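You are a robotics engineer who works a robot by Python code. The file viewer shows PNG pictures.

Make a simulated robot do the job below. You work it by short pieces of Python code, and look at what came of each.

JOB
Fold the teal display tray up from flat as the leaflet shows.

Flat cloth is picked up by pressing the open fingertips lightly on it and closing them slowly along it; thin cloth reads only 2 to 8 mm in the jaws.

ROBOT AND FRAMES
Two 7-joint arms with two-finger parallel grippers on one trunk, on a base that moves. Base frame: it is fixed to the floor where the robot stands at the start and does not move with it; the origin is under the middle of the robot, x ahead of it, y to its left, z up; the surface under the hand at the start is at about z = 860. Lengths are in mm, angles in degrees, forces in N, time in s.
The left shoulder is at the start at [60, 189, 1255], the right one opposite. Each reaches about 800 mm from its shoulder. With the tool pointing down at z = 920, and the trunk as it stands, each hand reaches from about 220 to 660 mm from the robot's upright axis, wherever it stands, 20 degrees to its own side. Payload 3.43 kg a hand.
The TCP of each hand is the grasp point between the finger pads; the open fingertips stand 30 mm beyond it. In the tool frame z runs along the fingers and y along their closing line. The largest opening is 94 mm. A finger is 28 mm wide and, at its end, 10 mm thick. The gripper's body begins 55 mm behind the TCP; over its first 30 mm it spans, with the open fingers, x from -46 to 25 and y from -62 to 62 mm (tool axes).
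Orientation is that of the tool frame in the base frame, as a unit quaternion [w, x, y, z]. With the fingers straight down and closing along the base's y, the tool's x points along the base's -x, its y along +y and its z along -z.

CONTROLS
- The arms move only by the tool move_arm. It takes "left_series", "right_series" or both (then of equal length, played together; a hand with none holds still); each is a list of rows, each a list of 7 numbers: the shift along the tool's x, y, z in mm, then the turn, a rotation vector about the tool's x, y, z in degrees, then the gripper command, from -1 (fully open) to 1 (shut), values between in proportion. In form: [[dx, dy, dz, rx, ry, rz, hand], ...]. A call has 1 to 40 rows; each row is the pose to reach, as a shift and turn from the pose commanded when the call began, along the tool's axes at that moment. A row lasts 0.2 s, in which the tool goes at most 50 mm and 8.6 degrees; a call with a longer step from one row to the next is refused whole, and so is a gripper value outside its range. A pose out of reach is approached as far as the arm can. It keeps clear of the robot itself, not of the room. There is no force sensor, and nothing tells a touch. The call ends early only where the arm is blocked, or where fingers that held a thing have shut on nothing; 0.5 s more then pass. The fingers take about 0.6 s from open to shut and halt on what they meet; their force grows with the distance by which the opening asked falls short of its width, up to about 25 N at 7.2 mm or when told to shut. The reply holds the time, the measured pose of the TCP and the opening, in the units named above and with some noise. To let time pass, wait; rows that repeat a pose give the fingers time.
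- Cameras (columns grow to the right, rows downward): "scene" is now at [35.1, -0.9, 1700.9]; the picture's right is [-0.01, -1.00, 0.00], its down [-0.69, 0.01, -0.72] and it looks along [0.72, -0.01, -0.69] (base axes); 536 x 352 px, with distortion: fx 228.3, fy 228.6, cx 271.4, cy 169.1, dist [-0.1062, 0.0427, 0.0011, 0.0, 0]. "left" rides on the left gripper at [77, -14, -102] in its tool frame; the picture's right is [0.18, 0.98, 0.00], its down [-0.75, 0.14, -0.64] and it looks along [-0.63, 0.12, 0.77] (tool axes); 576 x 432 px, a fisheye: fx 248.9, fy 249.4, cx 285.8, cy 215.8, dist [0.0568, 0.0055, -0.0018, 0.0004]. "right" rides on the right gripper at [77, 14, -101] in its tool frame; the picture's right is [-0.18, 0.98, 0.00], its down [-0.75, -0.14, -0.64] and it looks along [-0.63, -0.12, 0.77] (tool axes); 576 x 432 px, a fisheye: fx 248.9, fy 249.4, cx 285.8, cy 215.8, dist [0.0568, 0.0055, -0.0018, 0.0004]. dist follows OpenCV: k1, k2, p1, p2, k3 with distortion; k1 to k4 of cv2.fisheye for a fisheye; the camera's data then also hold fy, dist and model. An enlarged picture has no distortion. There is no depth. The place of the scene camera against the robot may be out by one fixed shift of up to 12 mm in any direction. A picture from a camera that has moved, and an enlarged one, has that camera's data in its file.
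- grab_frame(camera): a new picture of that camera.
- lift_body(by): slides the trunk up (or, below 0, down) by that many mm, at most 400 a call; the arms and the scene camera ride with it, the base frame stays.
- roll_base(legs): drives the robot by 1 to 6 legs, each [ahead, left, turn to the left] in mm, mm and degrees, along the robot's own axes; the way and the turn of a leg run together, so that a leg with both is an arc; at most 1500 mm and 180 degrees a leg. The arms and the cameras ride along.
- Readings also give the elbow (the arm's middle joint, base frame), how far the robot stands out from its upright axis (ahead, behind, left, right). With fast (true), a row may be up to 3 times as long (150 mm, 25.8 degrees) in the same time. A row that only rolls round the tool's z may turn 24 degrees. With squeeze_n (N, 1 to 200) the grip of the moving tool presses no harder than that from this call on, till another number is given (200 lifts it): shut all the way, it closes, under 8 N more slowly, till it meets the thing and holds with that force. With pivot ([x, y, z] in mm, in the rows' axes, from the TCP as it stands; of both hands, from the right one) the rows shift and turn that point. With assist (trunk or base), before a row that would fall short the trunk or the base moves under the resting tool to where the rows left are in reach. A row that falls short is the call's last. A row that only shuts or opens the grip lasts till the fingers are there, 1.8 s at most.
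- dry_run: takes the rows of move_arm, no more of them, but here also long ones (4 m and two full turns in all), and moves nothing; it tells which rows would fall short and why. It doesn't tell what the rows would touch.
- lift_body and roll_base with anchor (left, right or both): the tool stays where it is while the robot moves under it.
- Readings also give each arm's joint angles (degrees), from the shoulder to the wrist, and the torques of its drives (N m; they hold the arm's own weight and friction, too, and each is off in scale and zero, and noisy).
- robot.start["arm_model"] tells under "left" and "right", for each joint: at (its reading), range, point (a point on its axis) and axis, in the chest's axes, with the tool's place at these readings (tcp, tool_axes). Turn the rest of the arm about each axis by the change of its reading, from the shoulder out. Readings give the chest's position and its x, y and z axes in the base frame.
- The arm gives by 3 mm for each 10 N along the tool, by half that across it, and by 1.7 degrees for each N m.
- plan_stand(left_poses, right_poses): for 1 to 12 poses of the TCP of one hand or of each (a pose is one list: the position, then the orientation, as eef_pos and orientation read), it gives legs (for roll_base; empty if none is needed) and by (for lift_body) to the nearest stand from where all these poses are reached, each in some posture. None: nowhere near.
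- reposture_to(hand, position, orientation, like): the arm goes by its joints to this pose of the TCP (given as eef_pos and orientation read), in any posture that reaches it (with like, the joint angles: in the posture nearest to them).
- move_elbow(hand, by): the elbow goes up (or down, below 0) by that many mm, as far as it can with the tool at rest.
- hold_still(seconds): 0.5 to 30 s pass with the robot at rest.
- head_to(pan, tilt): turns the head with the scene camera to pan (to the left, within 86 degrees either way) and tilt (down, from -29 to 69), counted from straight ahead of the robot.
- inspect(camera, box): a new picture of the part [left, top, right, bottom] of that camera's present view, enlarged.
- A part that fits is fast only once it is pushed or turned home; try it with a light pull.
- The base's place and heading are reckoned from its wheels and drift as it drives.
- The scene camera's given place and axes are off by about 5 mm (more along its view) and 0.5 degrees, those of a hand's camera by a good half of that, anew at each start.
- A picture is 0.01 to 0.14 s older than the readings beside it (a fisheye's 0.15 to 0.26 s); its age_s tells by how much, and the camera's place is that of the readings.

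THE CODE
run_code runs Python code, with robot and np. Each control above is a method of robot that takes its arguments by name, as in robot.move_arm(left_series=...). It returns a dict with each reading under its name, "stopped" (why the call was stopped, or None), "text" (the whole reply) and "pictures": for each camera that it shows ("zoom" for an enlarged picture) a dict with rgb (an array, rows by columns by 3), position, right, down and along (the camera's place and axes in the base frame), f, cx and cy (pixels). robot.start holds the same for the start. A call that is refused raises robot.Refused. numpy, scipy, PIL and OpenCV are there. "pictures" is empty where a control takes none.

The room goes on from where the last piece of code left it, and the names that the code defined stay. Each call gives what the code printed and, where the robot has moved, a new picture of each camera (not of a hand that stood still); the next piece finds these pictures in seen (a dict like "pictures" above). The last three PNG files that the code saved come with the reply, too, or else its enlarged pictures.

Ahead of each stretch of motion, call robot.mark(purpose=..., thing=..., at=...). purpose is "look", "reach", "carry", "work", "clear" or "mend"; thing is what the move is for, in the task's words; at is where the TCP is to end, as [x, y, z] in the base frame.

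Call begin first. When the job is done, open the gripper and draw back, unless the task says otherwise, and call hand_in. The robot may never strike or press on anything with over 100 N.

Request:
begin()

```text
The code runs in /workdir/runs/start0.
time_s: 0.0
left_eef_pos: [380.9, 162.4, 1116.1]
left_orientation: [-0.001, 0.0, 1.0, 0.0]
left_finger_gap: 94.0
left_joint angles: [-4.7, 11.4, 19.5, 115.7, 0.0, 33.3, 4.7]
left_joint torques: [0.11, -8.39, -6.88, -3.11, 0.01, -0.07, -0.03]
left_elbow: [201.9, 175.5, 1530.2]
right_eef_pos: [324.8, -133.1, 1132.3]
right_orientation: [-0.001, 0.0, 1.0, 0.0]
right_finger_gap: 94.0
right_joint angles: [-12.1, 3.2, 17.4, 127.7, 0.0, 31.7, 12.1]
right_joint torques: [-0.08, -7.51, -6.64, -3.63, 0.0, 0.08, 0.07]
right_elbow: [155.0, -167.4, 1549.0]
trunk travel left (down, up): [-827.0, 163.0]
robot x, y, heading: [1.7, -0.0, -0.1]
stands out: [427.0, 230.0, 260.0, 267.0]
chest position: [2.0, 1.2, 1254.1]
chest axes: [[1.0, 0.0, -0.0011], [0.0, 1.0, -0.0001], [0.0011, 0.0001, 1.0]]
head pan, tilt: [-0.6, 44.0]
at 0 s; pictures: scene, right, left
```

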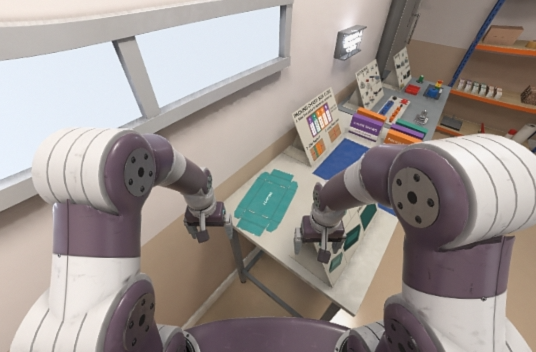

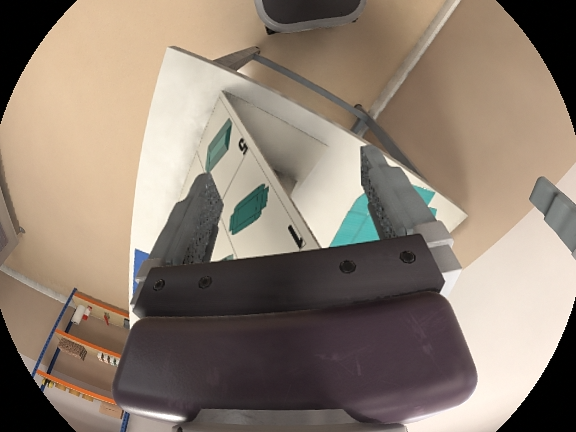

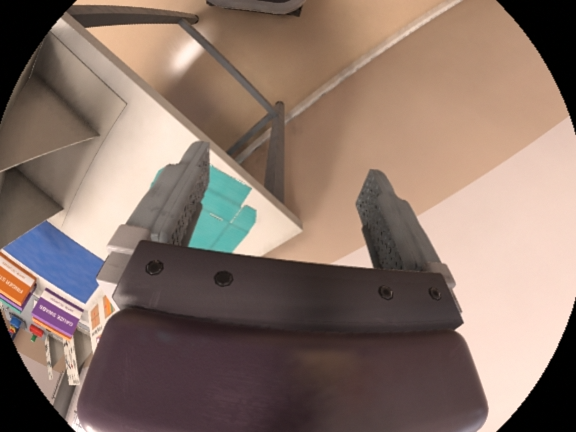

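```python
print(robot.start.keys())
for k,v in robot.start['pictures'].items():
    print(k,{a:(b if a!='rgb' else b.shape) for a,b in v.items()})
print(robot.start['arm_model'])
r=robot.inspect(camera='scene',box=[215,150,335,250]); z1=r['pictures']['zoom']; print(r['text'])
r=robot.inspect(camera='scene',box=[280,170,410,320]); z2=r['pictures']['zoom']
r=robot.inspect(camera='scene',box=[270,60,460,200]); z3=r['pictures']['zoom']
```

```text
dict_keys(['stopped', 'text', 'time_s', 'left_eef_pos', 'left_orientation', 'left_finger_gap', 'left_joint angles', 'left_joint torques', 'left_elbow', 'right_eef_pos', 'right_orientation', 'right_finger_gap', 'right_joint angles', 'right_joint torques', 'right_elbow', 'trunk travel left (down, up)', 'robot x, y, heading', 'stands out', 'chest position', 'chest axes', 'head pan, tilt', 'pictures', 'arm_model'])
scene {'position': array([ 3.5100e+01, -9.0000e-01,  1.7009e+03]), 'right': array([-1.070e-02, -9.999e-01,  1.000e-04]), 'down': array([-0.695 ,  0.0074, -0.719 ]), 'along': array([ 0.7189, -0.0077, -0.695 ]), 'f': 228.3, 'cx': 271.4, 'cy': 169.1, 'fy': 228.6, 'dist': array([-0.1062,  0.0427,  0.0011,  0.    ,  0.    ]), 'model': 'radial', 'age_s': 0.03, 'rgb': (352, 536, 3)}
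right {'position': array([ 246.4, -119. , 1233.2]), 'right': array([1.839e-01, 9.829e-01, 1.000e-04]), 'down': array([ 0.7534, -0.141 ,  0.6422]), 'along': array([ 0.6313, -0.118 , -0.7665]), 'f': 248.9, 'cx': 285.8, 'cy': 215.8, 'fy': 249.4, 'dist': array([ 0.0568,  0.0055, -0.0018,  0.0004]), 'model': 'fisheye', 'age_s': 0.227, 'rgb': (432, 576, 3)}
left {'position': array([ 302.4,  147.6, 1217.8]), 'right': array([-1.860e-01,  9.825e-01, -2.000e-04]), 'down': array([0.7541, 0.1428, 0.6409]), 'along': array([ 0.6298,  0.1191, -0.7676]), 'f': 248.9, 'cx': 285.8, 'cy': 215.8, 'fy': 249.4, 'dist': array([ 0.0568,  0.0055, -0.0018,  0.0004]), 'model': 'fisheye', 'age_s': 0.181, 'rgb': (432, 576, 3)}
{'left': {'at': [-4.68, 11.44, 19.54, 115.68, -0.01, 33.34, 4.68], 'range': [[-129.0, 129.0], [-18.0, 155.0], [-26.0, 95.0], [2.0, 147.0], [-164.0, 164.0], [-115.0, 55.0], [-172.0, 172.0]], 'point': [[58.8, 188.7, -99.5], [58.7, 188.7, 0.5], [89.9, 186.2, 156.1], [200.9, 177.1, 274.5], [277.2, 170.8, 221.3], [378.1, 162.6, 67.7], [378.2, 162.6, -2.3]], 'axis': [[-0.0011, -0.0001, 1.0], [0.0816, 0.9967, 0.0002], [0.0816, 0.9967, 0.0002], [0.0816, 0.9967, 0.0002], [-0.5485, 0.0448, 0.8349], [0.0817, 0.9967, 0.0002], [-0.001, -0.0001, 1.0]], 'slides': [False, False, False, False, False, False, False], 'tcp': [378.3, 162.6, -137.3], 'tool_axes': [[-1.0, 0.0, -0.001], [0.0, 1.0, 0.0001], [0.001, 0.0001, -1.0]]}, 'right': {'at': [-12.12, 3.25, 17.4, 127.66, -0.01, 31.7, 12.12], 'range': [[-129.0, 129.0], [-18.0, 155.0], [-26.0, 95.0], [2.0, 147.0], [-164.0, 164.0], [-115.0, 55.0], [-172.0, 172.0]], 'point': [[58.8, -188.9, -99.5], [58.7, -188.9, 0.5], [67.3, -187.0, 159.0], [153.6, -168.5, 295.4], [227.0, -152.7, 240.0], [321.6, -132.5, 83.6], [321.7, -132.5, 13.6]], 'axis': [[0.0011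, 0.0001, -1.0], [-0.2099, 0.9777, -0.0002], [-0.2099, 0.9777, -0.0002], [-0.2099, 0.9777, -0.0002], [0.5146, 0.1103, -0.8503], [-0.21, 0.9777, -0.0002], [0.001, 0.0, -1.0]], 'slides': [False, False, False, False, False, False, False], 'tcp': [321.8, -132.5, -121.4], 'tool_axes': [[-1.0, -0.0001, -0.001], [-0.0001, 1.0, 0.0], [0.001, 0.0, -1.0]]}}
3.46 times; it has an f, cx and cy of its own
at 0 s; pictures: 002_zoom.png, 003_zoom.png, 004_zoom.png
```

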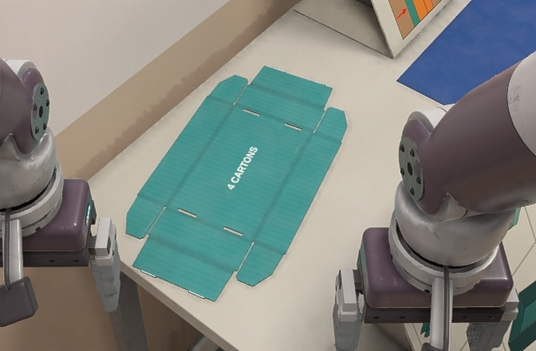

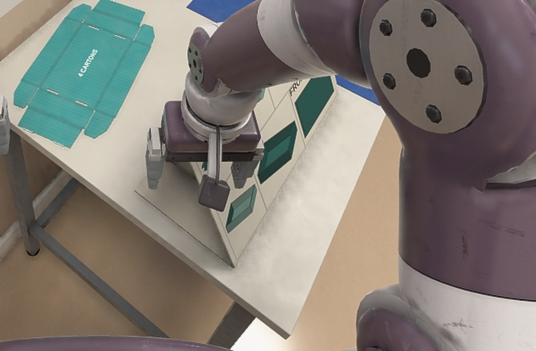

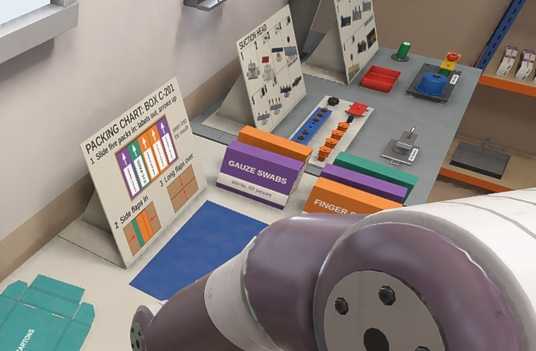

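```python
r=robot.inspect(camera='right',box=[170,80,340,270]); a=r['pictures']['zoom']
r=robot.inspect(camera='scene',box=[315,190,395,290]); b=r['pictures']['zoom']
r=robot.inspect(camera='scene',box=[228,162,304,242]); c=r['pictures']['zoom']
print({k:v for k,v in c.items() if k!='rgb'},c['rgb'].shape)
```

```text
{'position': array([ 3.5100e+01, -9.0000e-01,  1.7009e+03]), 'right': array([-1.070e-02, -9.999e-01,  1.000e-04]), 'down': array([-0.695 ,  0.0074, -0.719 ]), 'along': array([ 0.7189, -0.0077, -0.695 ]), 'f': 990.4, 'cx': 291.8, 'cy': 30.8, 'age_s': 0.03} (351, 536, 3)
at 0 s; pictures: 005_zoom.png, 006_zoom.png, 007_zoom.png
```

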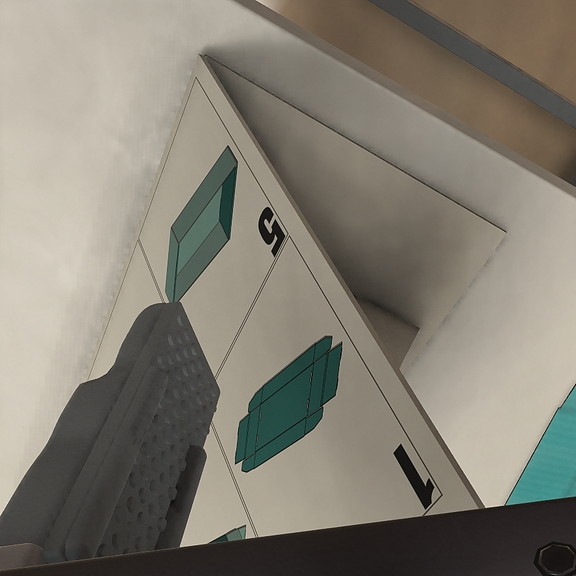

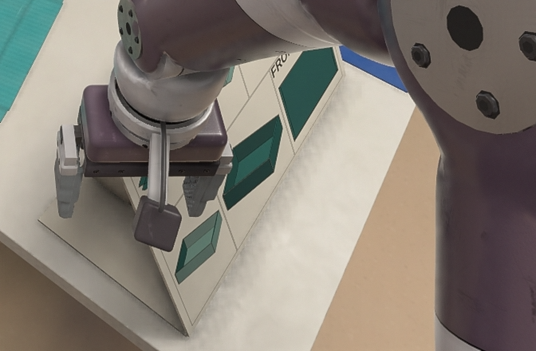

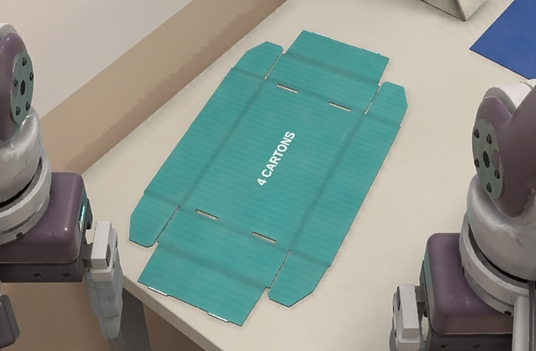

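```python
import cv2
from PIL import Image, ImageDraw
from scipy.spatial.transform import Rotation as Rot
np.set_printoptions(precision=1,suppress=True)
def ray(p,u,v):
    fx=p['f']; fy=p.get('fy',fx)
    K=np.array([[fx,0,p['cx']],[0,fy,p['cy']],[0,0,1.]])
    pt=np.array([[[u,v]]],float)
    m=p.get('model')
    if m=='fisheye': n=cv2.fisheye.undistortPoints(pt,K,np.array(p['dist'],float))[0,0]
    elif m=='radial': n=cv2.undistortPointsIter(pt,K,np.array(p['dist'],float),None,None,(3,100,1e-9))[0,0]
    else: n=np.array([(u-p['cx'])/fx,(v-p['cy'])/fy])
    d=n[0]*np.array(p['right'])+n[1]*np.array(p['down'])+np.array(p['along'])
    return np.array(p['position'],float),d/np.linalg.norm(d)
def onz(p,u,v,z):
    o,d=ray(p,u,v); return o+d*(z-o[2])/d[2]
def proj(p,X):
    X=np.atleast_2d(np.array(X,float))-p['position']
    c=np.stack([X@p['right'],X@p['down'],X@p['along']],1)
    fx=p['f']; fy=p.get('fy',fx)
    m=p.get('model')
    if m=='fisheye':
        r=np.hypot(c[:,0],c[:,1])+1e-12; th=np.arctan2(r,c[:,2]); k=p['dist']
        td=th*(1+k[0]*th**2+k[1]*th**4+k[2]*th**6+k[3]*th**8)
        n=c[:,:2]/r[:,None]*td[:,None]
    else:
        n=c[:,:2]/c[:,2:]
        if m=='radial':
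            k1,k2,p1,p2,k3=p['dist']; r2=(n**2).sum(1); x,y=n.T
            f=1+k1*r2+k2*r2**2+k3*r2**3
            n=np.stack([x*f+2*p1*x*y+p2*(r2+2*x*x), y*f+p1*(r2+2*y*y)+2*p2*x*y],1)
    return np.stack([n[:,0]*fx+p['cx'],n[:,1]*fy+p['cy']],1)
def tri(obs):
    A=np.zeros((3,3));b=np.zeros(3);R=[]
    for p,u,v in obs:
        o,d=ray(p,u,v); M=np.eye(3)-np.outer(d,d); A+=M;b+=M@o;R.append((o,M))
    X=np.linalg.solve(A,b)
    return X,[round(float(np.linalg.norm(M@(X-o))),1) for o,M in R]
S0=robot.start['pictures']
print('tray')
for n,(u,v) in dict(nearflapL=(138,281),nearflapR=(241,325),farL=(303,30),farR=(389,57),baseNL=(181,205),baseNR=(289,251),baseFL=(265,79),baseFR=(363,113),wallNL=(145,191),wallNR=(331,266),wallFL=(233,67),wallFR=(402,124)).items():
    print(n,onz(c,u,v,860))
print('table')
for uv in [(354,314),(217,209),(395,222)]:
    print(uv,onz(S0['scene'],*uv,860))
print(tri([(S0['scene'],354,314),(S0['right'],168,46)]))
print(tri([(S0['left'],302,230),(S0['right'],467,217)]))
print('leaflet corner',tri([(b,188,336),(a,201,55)]), onz(b,188,336,860),onz(b,343,60,860),onz(b,38,219,860))
Image.fromarray(c['rgb']).resize((1608,1053),Image.LANCZOS).save('big.png')
```

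```text
tray
nearflapL [557.9 142.4 860. ]
nearflapR [509.9  41.5 860. ]
farL [906.2 -23.9 860. ]
farR [ 858.9 -125.3  860. ]
baseNL [647.1 107.1 860. ]
baseNR [590.3  -4.1 860. ]
baseFL [824.6  21.8 860. ]
baseFR [771.  -88.9 860. ]
wallNL [665.3 146.  860. ]
wallNR [572.6 -45.1 860. ]
wallFL [844.3  59.6 860. ]
wallFR [ 754.3 -131.3  860. ]
table
(354, 314) [ 217.  -274.9  860. ]
(217, 209) [648.4 238.6 860. ]
(395, 222) [ 565.7 -549.8  860. ]
(array([ 214.9, -273. ,  875.7]), [3.2, 3.2])
(array([642.9, 244.8, 846.5]), [3.7, 3.7])
leaflet corner (array([ 297.6, -216.4,  877.9]), [3.1, 3.1]) [ 302.6 -217.8  860. ] [ 646.6 -500.6  860. ] [428.3 -71.7 860. ]
at 0 s; pictures: big.png
```

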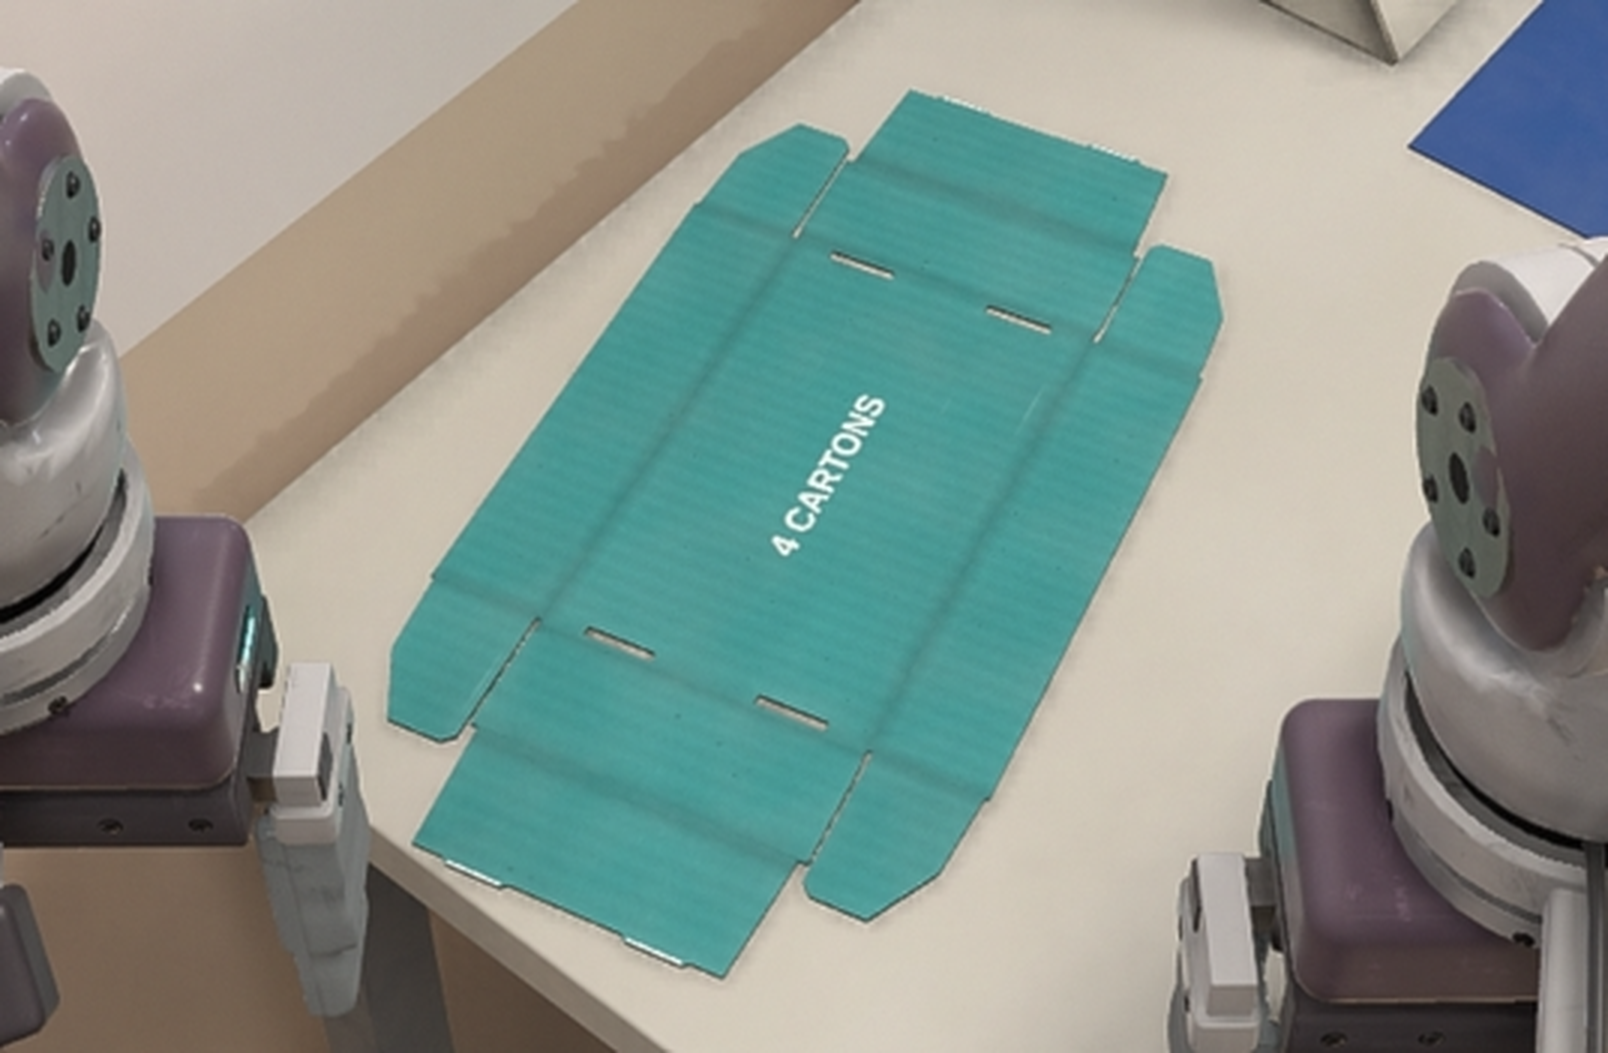

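```python
E=np.array([np.cos(np.radians(-39.5)),np.sin(np.radians(-39.5)),0]);N=np.array([-E[1],E[0],0])
def en(X): return np.array([X@E,X@N,X[2]])
L=S0['left'];R=S0['right'];S=S0['scene']
print('skirting',[en(onz(L,*uv,0)) for uv in [(300,103),(360,62),(440,8)]],[en(onz(R,*uv,0)) for uv in [(375,105),(440,10)]])
print('legs',en(onz(L,280,103,0)),en(onz(L,196,19,0)),en(onz(R,257,50,0)),en(onz(R,358,106,0)))
print('base front',onz(R,310,31,250),onz(R,270,30,100),onz(R,360,18,250))
r=robot.inspect(camera='left',box=[0,10,150,260]); a2=r['pictures']['zoom']
r=robot.inspect(camera='left',box=[170,150,280,260]); a3=r['pictures']['zoom']
r=robot.inspect(camera='right',box=[310,150,470,270]); a4=r['pictures']['zoom']
```

```text
skirting [array([284.4, 587.3,   0. ]), array([-61.6, 598.6,   0. ]), array([-545.1,  588.2,    0. ])] [array([315.9, 606.6,   0. ]), array([-266.8,  590. ,    0. ])]
legs [358.9 525.8   0. ] [373.2 -31.2   0. ] [379.  -21.1   0. ] [369.4 535.    0. ]
base front [239.7 -31.  250. ] [ 205.8 -176.3  100. ] [212.6 153.3 250. ]
at 0 s; pictures: 008_zoom.png, 009_zoom.png, 010_zoom.png
```

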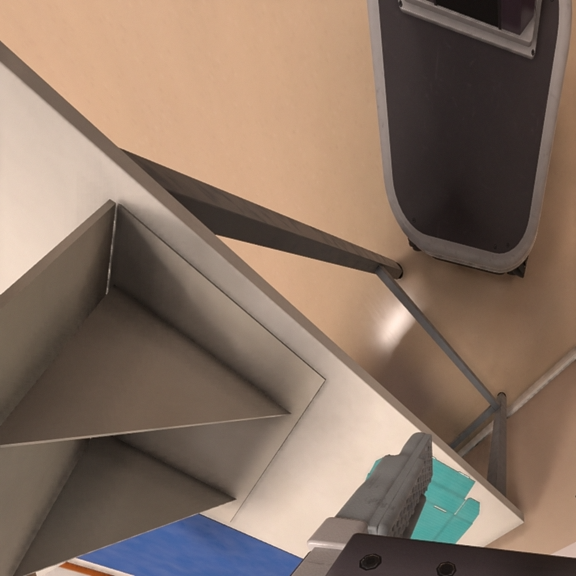

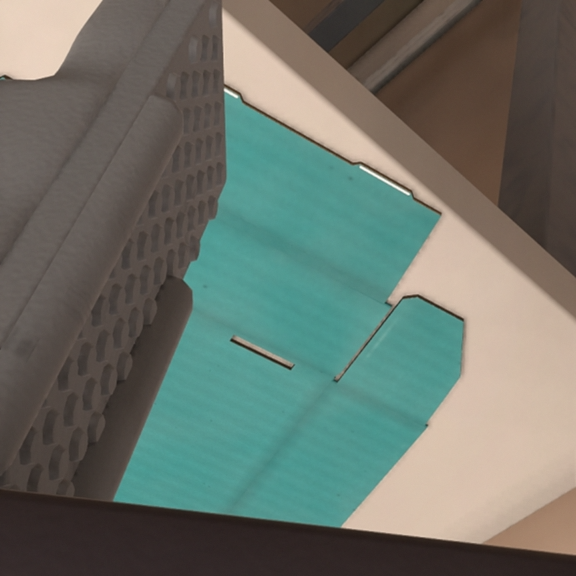

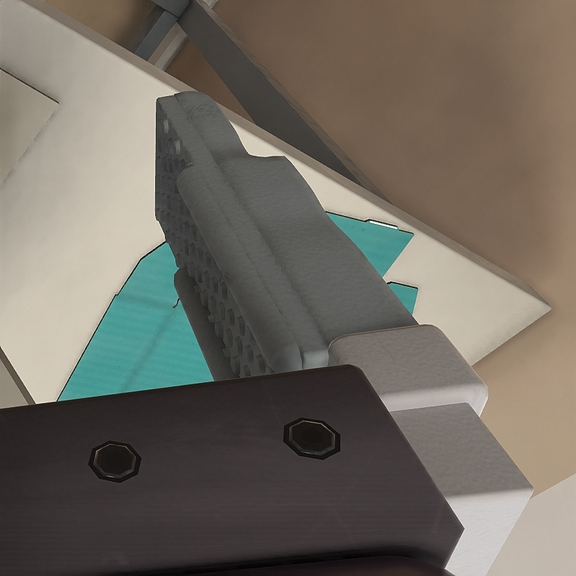

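```python
def plane(p,uv1,uv2):
    o,d1=ray(p,*uv1);_,d2=ray(p,*uv2);n=np.cross(d1,d2);return o,n/np.linalg.norm(n)
o1,n1=plane(a,(201,55),(474,508)); o2,n2=plane(a2,(110,200),(0,290))
d=np.cross(n1,n2);d/=np.linalg.norm(d);d*=np.sign(d[2]);print(en(d)*100)
P0=np.array([301,-218,862.]); nf=np.cross(E,d); print(nf*100)
def onpl(p,u,v,P,n):
    o,dd=ray(p,u,v); return o+dd*((P-o)@n)/(dd@n)
for p,uv in [(a,(474,508)),(a,(442,495)),(a,(288,237)),(b,(343,60)),(b,(335,48)),(b,(228,70)),(z2,(258,95))]:
    print(uv,en(onpl(p,*uv,P0,nf)))
def rectify(p,P,ax,ay,w,h,s):
    xs,ys=np.meshgrid(np.arange(int(w*s))/s,np.arange(int(h*s))/s)
    X=P+xs.reshape(-1,1)*ax+ys.reshape(-1,1)*ay
    uv=proj(p,X).astype(np.float32).reshape(xs.shape+(2,))
    return cv2.remap(p['rgb'],uv[...,0],uv[...,1],cv2.INTER_CUBIC)
ims=[rectify(p,P0+d*350-E*20,E,-d,500,370,1.6) for p in (a,b)]
Image.fromarray(np.hstack(ims)).save('leaf.png')
ims=[rectify(p,P0+d*350-E*20,E,-d,500,370,1.6) for p in (L,z2)]
Image.fromarray(np.hstack(ims)).save('leaf2.png')
```

```text
[ 1.6 49.7 86.7]
[-55.2 -66.9  49.7]
(474, 508) [ 382.2  158.7 1098.2]
(442, 495) [ 390.4  153.2 1088.6]
(288, 237) [390.3  85.9 971.3]
(343, 60) [812.7  25.  865. ]
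(335, 48) [800.6  40.1 891.4]
(228, 70) [ 571.9  116.3 1024.3]
(258, 95) [ 561.6  116.3 1024.3]
at 0 s; pictures: leaf.png, leaf2.png
```

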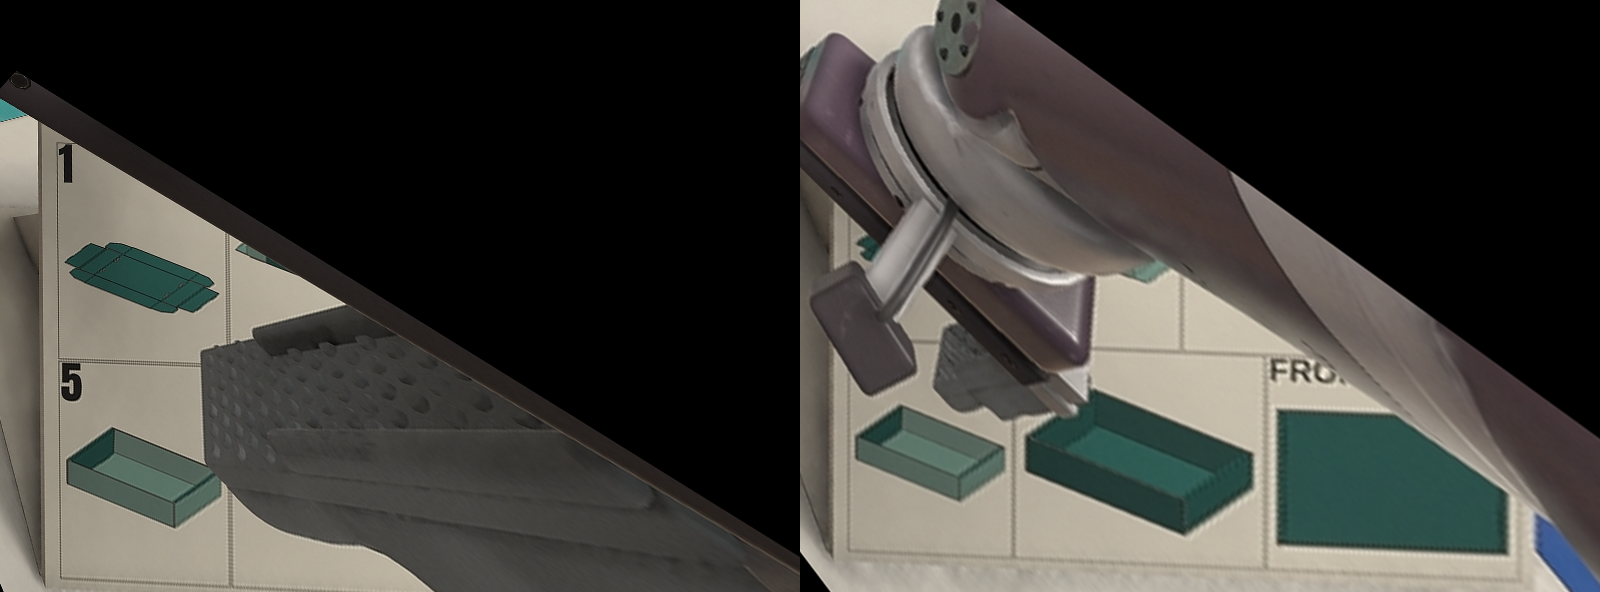

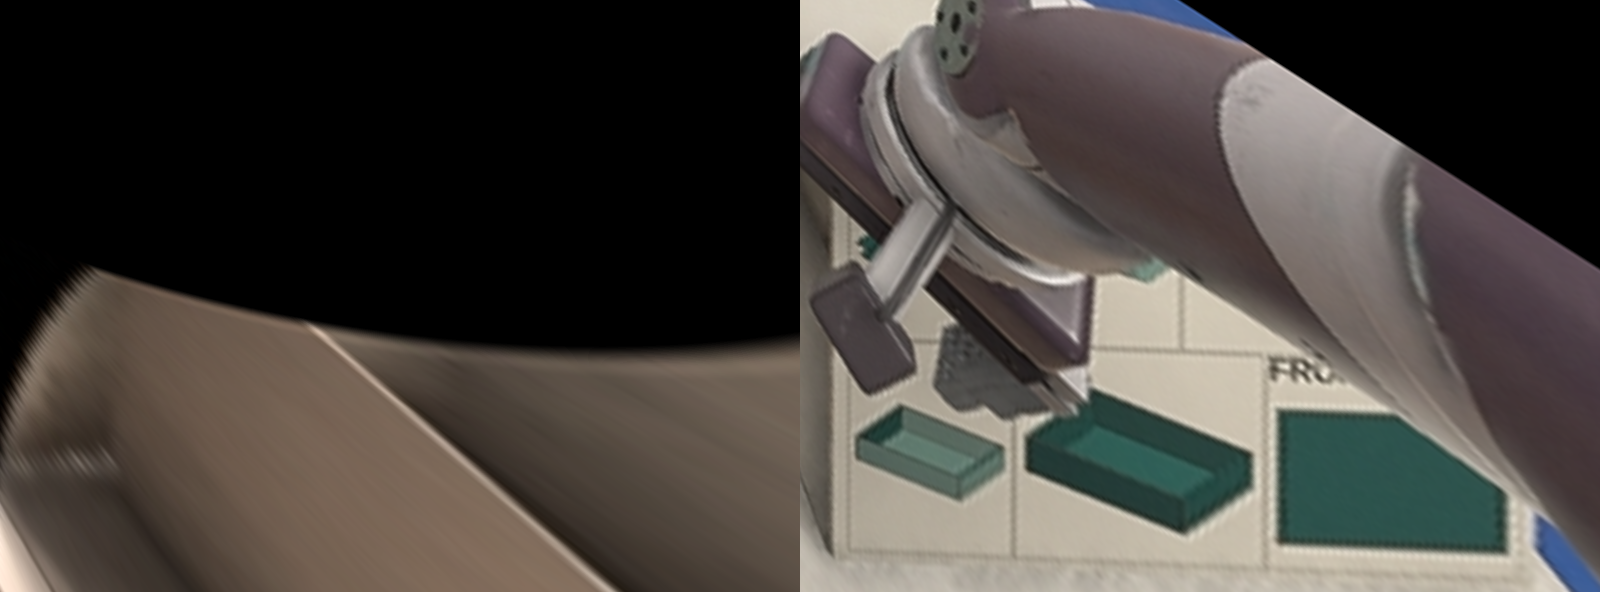

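```python
pts={'flapL':[(c,413/3-.33,844/3-.33),(a3,441,213),(a4,414,232)],
'earL_outer':[(c,388/3-.33,718/3-.33),(a3,464,320),(a4,417,286)],
'earL_chamfer':[(c,393/3-.33,652/3-.33),(a3,461,376)],
'wallL':[(c,432/3-.33,576/3-.33),(a3,428,426)],
'baseNL':[(c,539/3-.33,620/3-.33),(a3,335,381)],
'slotA':[(c,588/3-.33,630/3-.33),(a3,293,366)],
'slotB':[(c,653/3-.33,655/3-.33),(a3,232,339)],
'tabA':[(c,447/3-.33,862/3-.33),(a3,412,194),(a4,396,225)],
}
for k,o in pts.items(): print(k,tri(o[:2]),tri(o) if len(o)>2 else '')
r=robot.inspect(camera='left',box=[215,175,270,235]); a5=r['pictures']['zoom'];print(r['text'])
r=robot.inspect(camera='scene',box=[230,200,285,240]); c2=r['pictures']['zoom'];print(r['text'])
r=robot.inspect(camera='scene',box=[250,163,305,203]); c3=r['pictures']['zoom']
```

```text
flapL (array([535. , 136.7, 886.4]), [5.6, 5.6]) (array([558. , 138.6, 849.9]), [7.7, 5.9, 2.0])
earL_outer (array([594.3, 151.2, 867.8]), [6.2, 6.2]) (array([609.1, 153. , 846.2]), [7.5, 5.9, 2.1])
earL_chamfer (array([625.9, 153.3, 862.3]), [5.3, 5.3]) 
wallL (array([660.6, 143.4, 857.8]), [5.8, 5.8]) 
baseNL (array([634. , 104.4, 867.5]), [5.7, 5.7]) 
slotA (array([629.4,  87.7, 867.6]), [5.7, 5.7]) 
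slotB (array([615.2,  65.3, 872.8]), [5.6, 5.6]) 
tabA (array([529.9, 126.2, 884.9]), [5.2, 5.2]) (array([551.8, 127.1, 848.8]), [7.7, 5.5, 2.4])
8.63 times; it has an f, cx and cy of its own
8.62 times; it has an f, cx and cy of its own
at 0 s; pictures: 011_zoom.png, 012_zoom.png, 013_zoom.png
```

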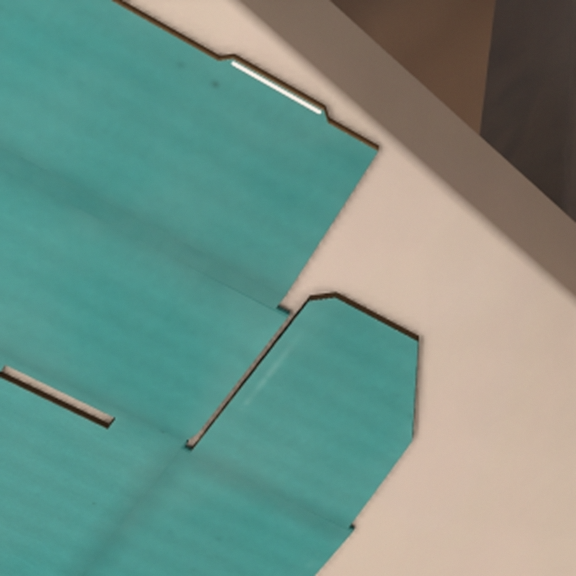

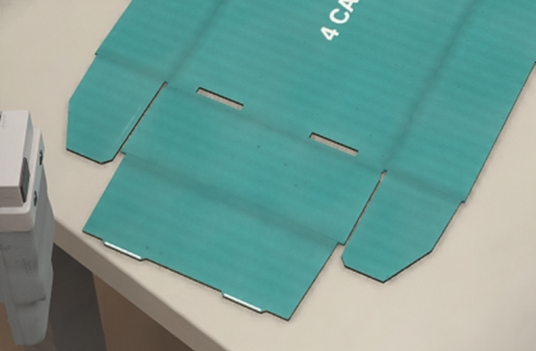

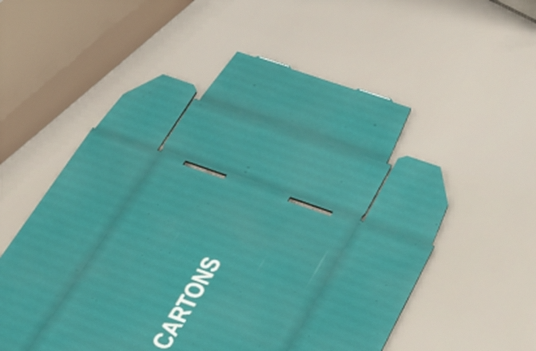

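```python
def leg_to(cur,goal):
    x,y,h=cur;X,Y,H=goal;th=np.radians(H-h);hh=np.radians(h)
    dl=np.array([[np.cos(hh),np.sin(hh)],[-np.sin(hh),np.cos(hh)]])@np.array([X-x,Y-y])
    if abs(th)>1e-4:
        V=np.array([[np.sin(th),-(1-np.cos(th))],[1-np.cos(th),np.sin(th)]])/th; dl=np.linalg.solve(V,dl)
    return [float(dl[0]),float(dl[1]),float(H-h)]
g=E*10+N*100
robot.mark(purpose='reach',thing='teal display tray',at=[468,-46,1236])
r=robot.lift_body(by=120)
r=robot.roll_base(legs=[leg_to(r['robot x, y, heading'],[g[0],g[1],-39.5])]);print(r['text']);last=r
```

```text
time_s: 4.4
left_eef_pos: [466.5, -40.8, 1235.6]
left_orientation: [-0.001, 0.332, 0.943, 0.0]
left_finger_gap: 94.0
left_joint angles: [-4.7, 11.5, 19.6, 115.7, 0.0, 33.4, 4.7]
left_joint torques: [-0.01, -7.95, -7.15, -3.16, 0.04, 0.03, -0.06]
left_elbow: [336.3, 79.6, 1649.4]
right_eef_pos: [237.0, -236.0, 1253.1]
right_orientation: [-0.002, 0.333, 0.943, -0.001]
right_finger_gap: 94.0
right_joint angles: [-12.1, 3.4, 17.0, 127.8, 0.0, 31.7, 12.1]
right_joint torques: [0.22, -7.26, -6.64, -3.65, 0.02, 0.1, 0.01]
right_elbow: [83.8, -158.0, 1669.5]
trunk travel left (down, up): [-947.0, 43.0]
robot x, y, heading: [67.3, 70.2, -38.9]
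stands out: [426.0, 263.0, 260.0, 267.0]
chest position: [67.9, 69.6, 1374.7]
chest axes: [[0.7789, -0.6271, -0.0006], [0.6271, 0.7789, 0.0003], [0.0002, -0.0006, 1.0]]
head pan, tilt: [-0.6, 44.0]
at 4 s; pictures: scene, right, left
```

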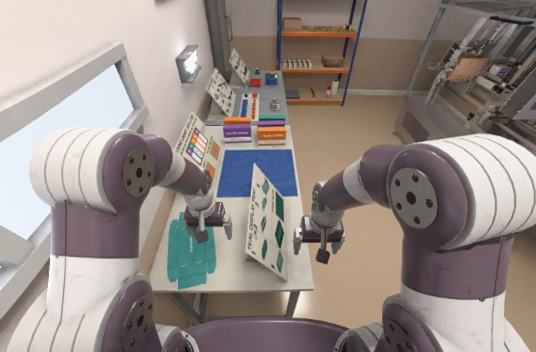

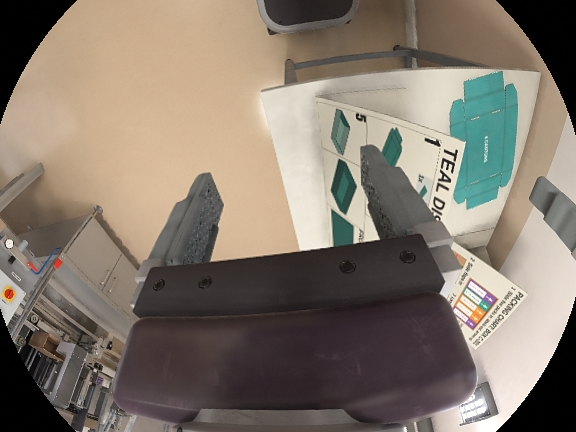

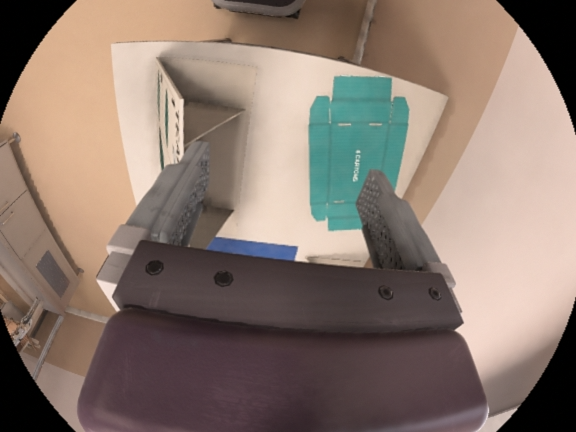

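```python
S1=dict(seen)
l1=robot.inspect(camera='scene',box=[238,160,298,225])['pictures']['zoom']
l2=robot.inspect(camera='scene',box=[238,215,298,282])['pictures']['zoom']
i1,i2=[rectify(p,P0+d*370-E*20,E,-d,500,400,2.8) for p in (l1,l2)]
m=cv2.erode((i2.sum(2)>0).astype(np.uint8),np.ones((15,15)))>0
i1[m]=i2[m];Image.fromarray(i1).save('leaf.png')
tl=robot.inspect(camera='left',box=[290,68,430,238])['pictures']['zoom']
tr=robot.inspect(camera='right',box=[430,62,540,215])['pictures']['zoom']
Image.fromarray(np.hstack([tl['rgb'],tr['rgb']])).resize((2304,1152),Image.LANCZOS).save('t.png')
print(en(tri([(S1['scene'],244.5,256),(S1['left'],183,99),(S1['right'],463,141)])[0]))
print(en(tri([(S1['scene'],287,280),(S1['left'],157,58),(S1['right'],316,96)])[0]))
print(en(tri([(S1['scene'],313.5,289),(S1['left'],112,44),(S1['right'],262,92)])[0]))
print(en(tri([(S1['left'],447,97),(S1['right'],541,73)])[0]))
print(en(onpl(S1['scene'],254,164,P0,nf)))
```

```text
[ 373.   172.9 1115.9]
[371.5  26.2 880.8]
[344.2 -74.7 874. ]
[327.9 590.5 857.1]
[ 792.8  175.4 1127.4]
at 4 s; pictures: leaf.png
```

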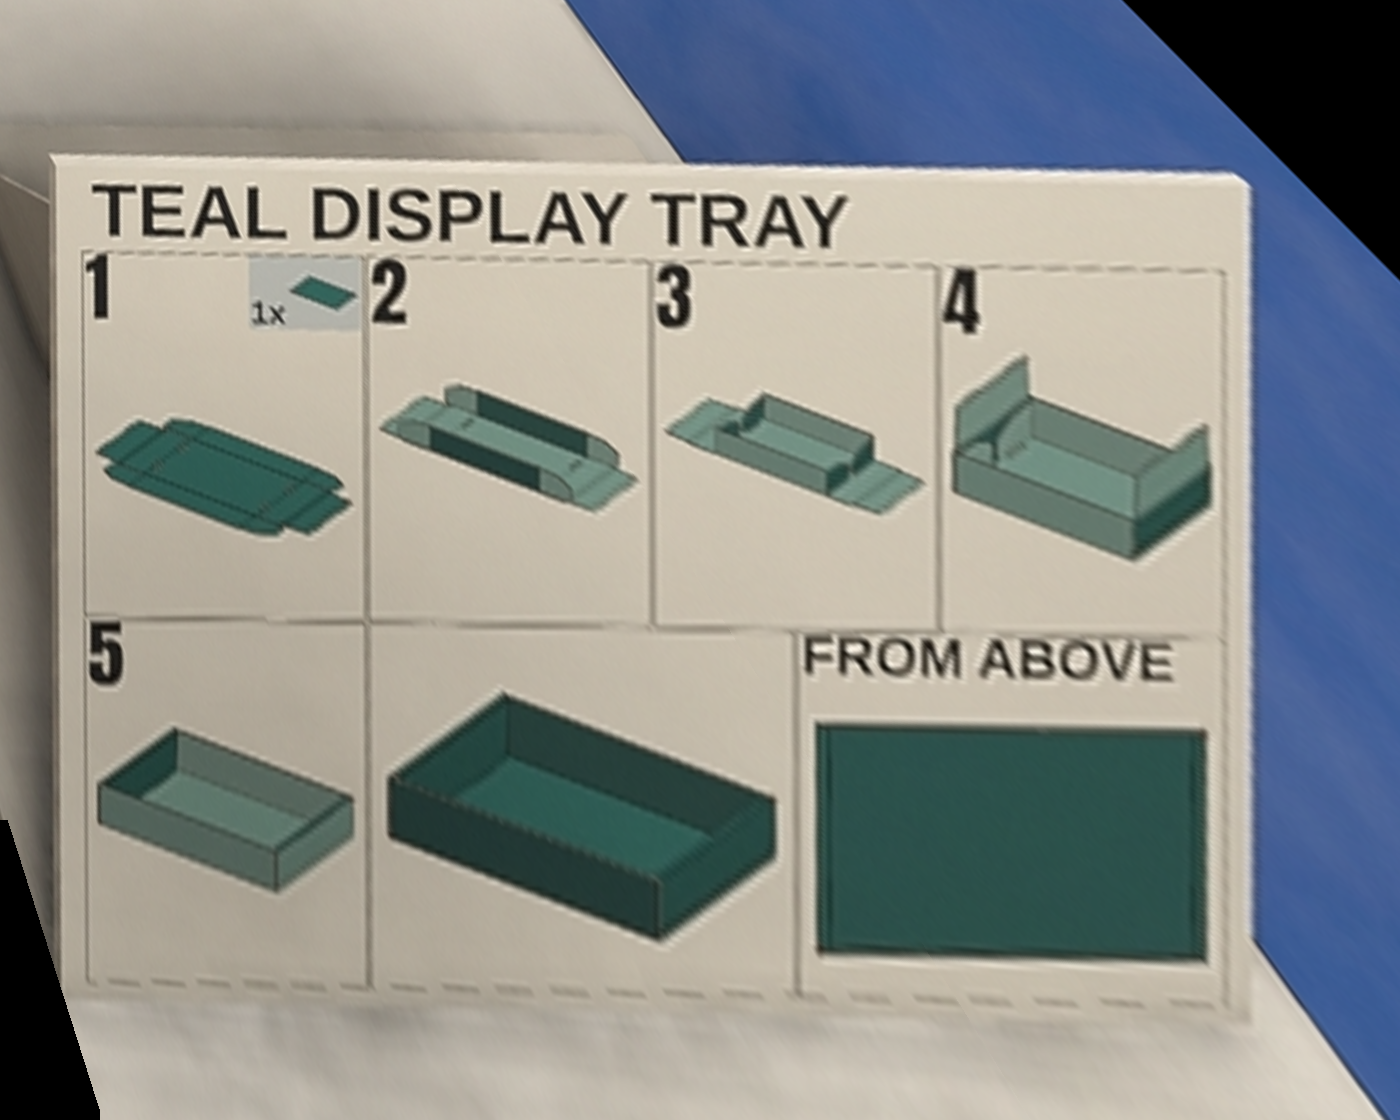

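```python
import os;print(os.listdir('.'),tl['rgb'].shape,tr['rgb'].shape)
def sv(p,n,s=2):
    im=p['rgb'] if isinstance(p,dict) else p
    Image.fromarray(im).resize((int(im.shape[1]*s),int(im.shape[0]*s)),Image.LANCZOS).save(n+'.png')
sv(tl,'tl');sv(tr,'tr')
import time
```

```text
['leaf2.png', 'now.json', '.link', 't.png', 'leaf.png', '.new', '.mark', '.shown', 'big.png', 'printed.txt', 'pics'] (576, 576, 3) (576, 576, 3)
at 4 s; pictures: tl.png, tr.png
```

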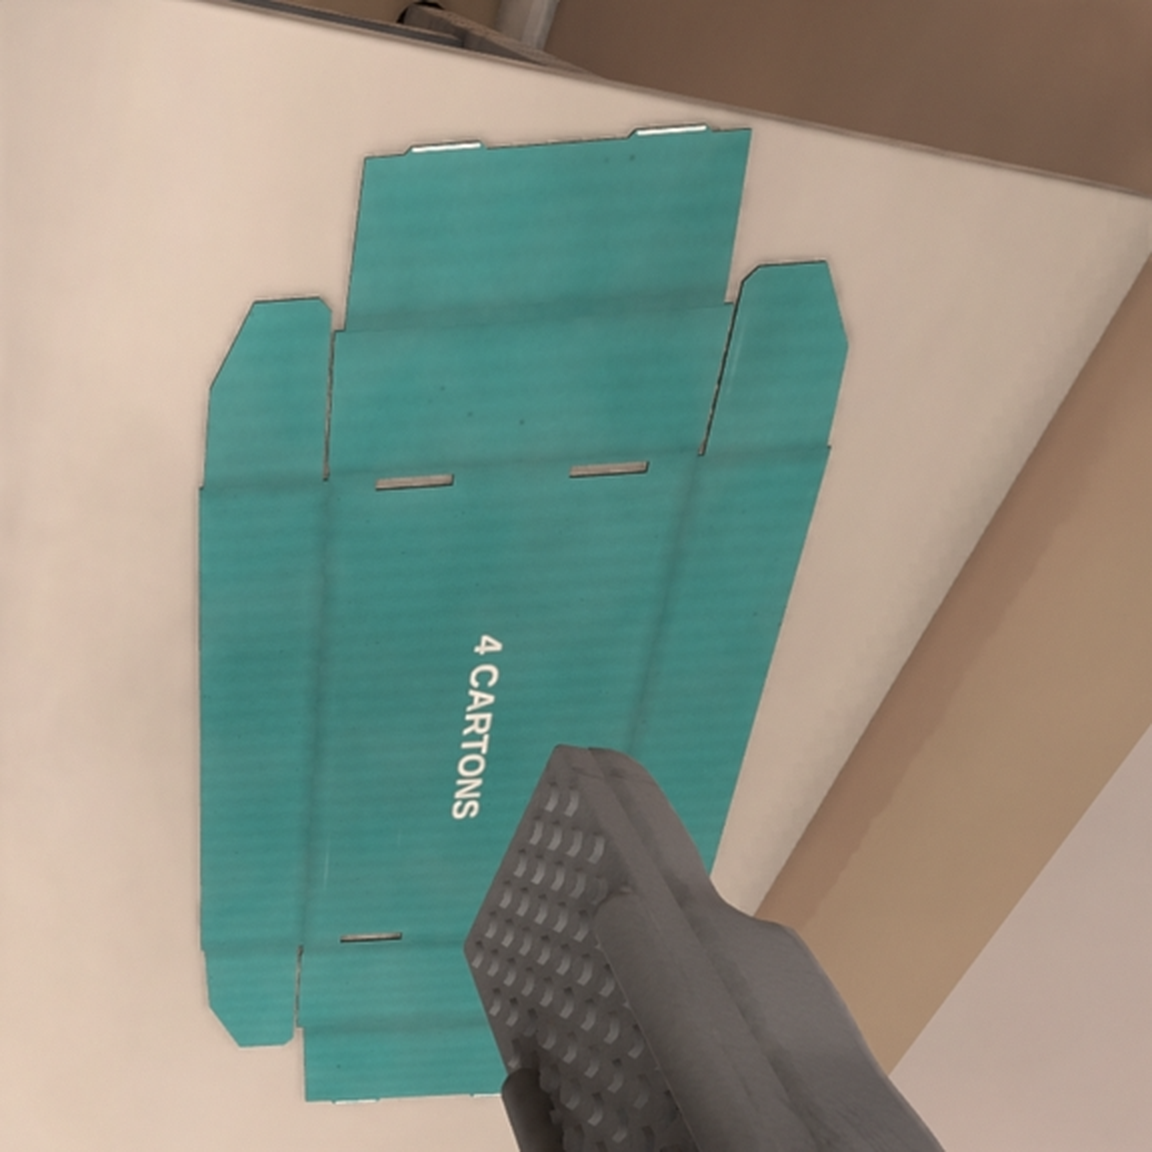

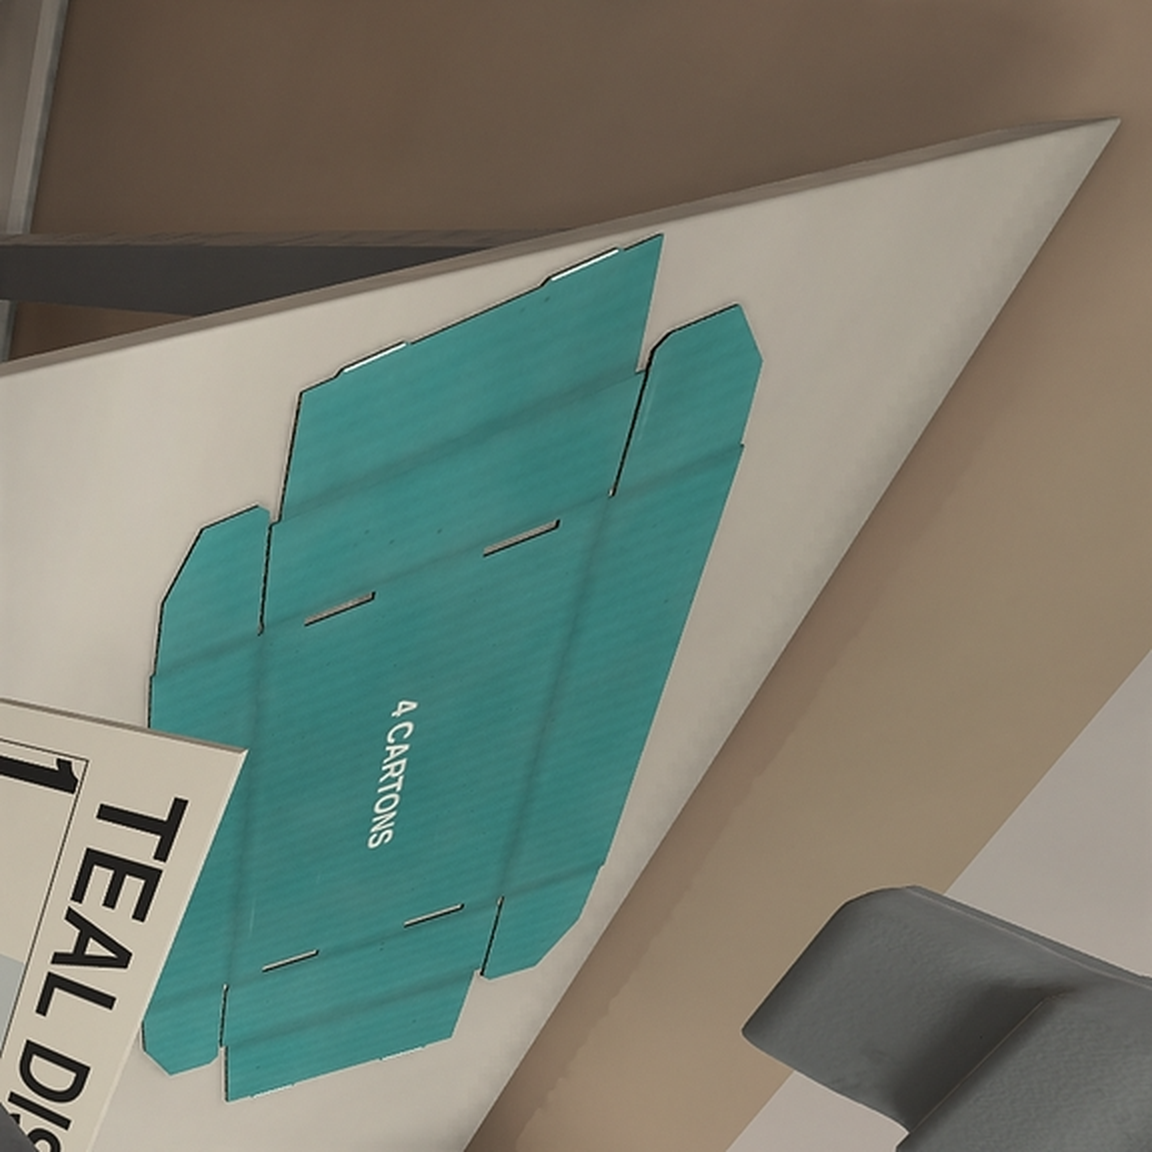

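```python
C={'flapL':((751,128),(663,235)),'flapR':((366,158),(302,394)),
'stepLi':((725,302),(637,373)),'stepRi':((345,331),(280,521)),
'earL_o':((826,261),(738,305)),'earL_i':((759,266),(668,335)),'earL_c':((847,347),(762,360)),'wallNL':((829,447),(743,445)),
'earR_o':((255,302),(203,531)),'earR_i':((321,297),(258,507)),'earR_c':((210,389),(163,605)),'wallNR':((200,488),(152,677)),
'bNL':((702,455),(611,495)),'bNR':((326,479),(261,633)),
's1a':((376,481),(307,615)),'s1b':((453,476),(374,592)),'s2a':((571,467),(486,546)),'s2b':((647,463),(558,520)),
's3a':((342,936),(264,966)),'s3b':((401,933),(318,950)),'bFR':((301,946),(226,985)),'flapFR':((306,1101),(229,1101)),'earFR_o':((240,1046),(169,1075)),'earFR_c':((210,1005),(145,1048))}
T={}
for k,(p,q) in C.items():
    X,e=tri([(tl,p[0]/2-.25,p[1]/2-.25),(tr,q[0]/2-.25,q[1]/2-.25)]);T[k]=X
B=np.array([T[k] for k in ['bNL','bNR','s1a','s1b','s2a','s2b','s3a','s3b','bFR']])
cen=B.mean(0);nn=np.linalg.svd(B-cen)[2][2];nn*=np.sign(nn[2]);print(cen,nn*100)
ux=T['bFR']-T['bNR'];ux-=nn*(ux@nn);ux/=np.linalg.norm(ux);uy=np.cross(nn,ux);O=(T['bNL']+T['bFR'])/2
print(O,en(O),np.degrees(np.arctan2(ux[1],ux[0])))
for k,X in T.items(): print(k,np.array([ux,uy,nn])@(X-O),X[2].round(1))
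Oz=O.copy()
sv(np.vstack([rectify(p,O-ux*220+uy*125,ux,-uy,440,250,2.5) for p in (tl,tr)]),'rect',1)
```

```text
[666.8  11.1 851. ] [ 2.1  2.4 99.9]
[704.7  10.5 849.5] [537.1 456.4 849.5] -24.316351206748767
flapL [-196.5   55.1    4.1] 853.8
flapR [-197.2  -58.3    1.6] 854.8
stepLi [-149.1   59.4    3.2] 852.3
stepRi [-149.7  -61.1    0.4] 853.2
earL_o [-158.4   88.7    2.9] 851.2
earL_i [-158.2   68.1    2. ] 850.9
earL_c [-132.4  103.4    2.6] 850.2
wallNL [-100.2  106.8    2.6] 849.8
earR_o [-160.3  -90.7    1.1] 854.9
earR_i [-159.8  -69.6   -0. ] 853.1
earR_c [-135.3 -104.9    0.9] 854.9
wallNR [-103.3 -108.3    0.6] 854.4
bNL [-100.2   64.8   -0. ] 848.5
bNR [-103.1  -64.8    0.9] 853.3
s1a [-101.7  -47.     0.7] 852.6
s1b [-100.2  -20.7    0.3] 851.4
s2a [-100.5   19.8    1.1] 850.9
s2b [-99.3  45.8   1.1] 850.1
s3a [ 95.4 -47.    0.7] 850.7
s3b [ 96.1 -21.4   1.3] 850.5
bFR [100.2 -64.8   0. ] 850.5
flapFR [191.6 -59.2   3.5] 853.0
earFR_o [156.6 -91.   -0.1] 850.7
earFR_c [ 129.2 -104.7   -0.1] 851.4
at 4 s; pictures: rect.png
```

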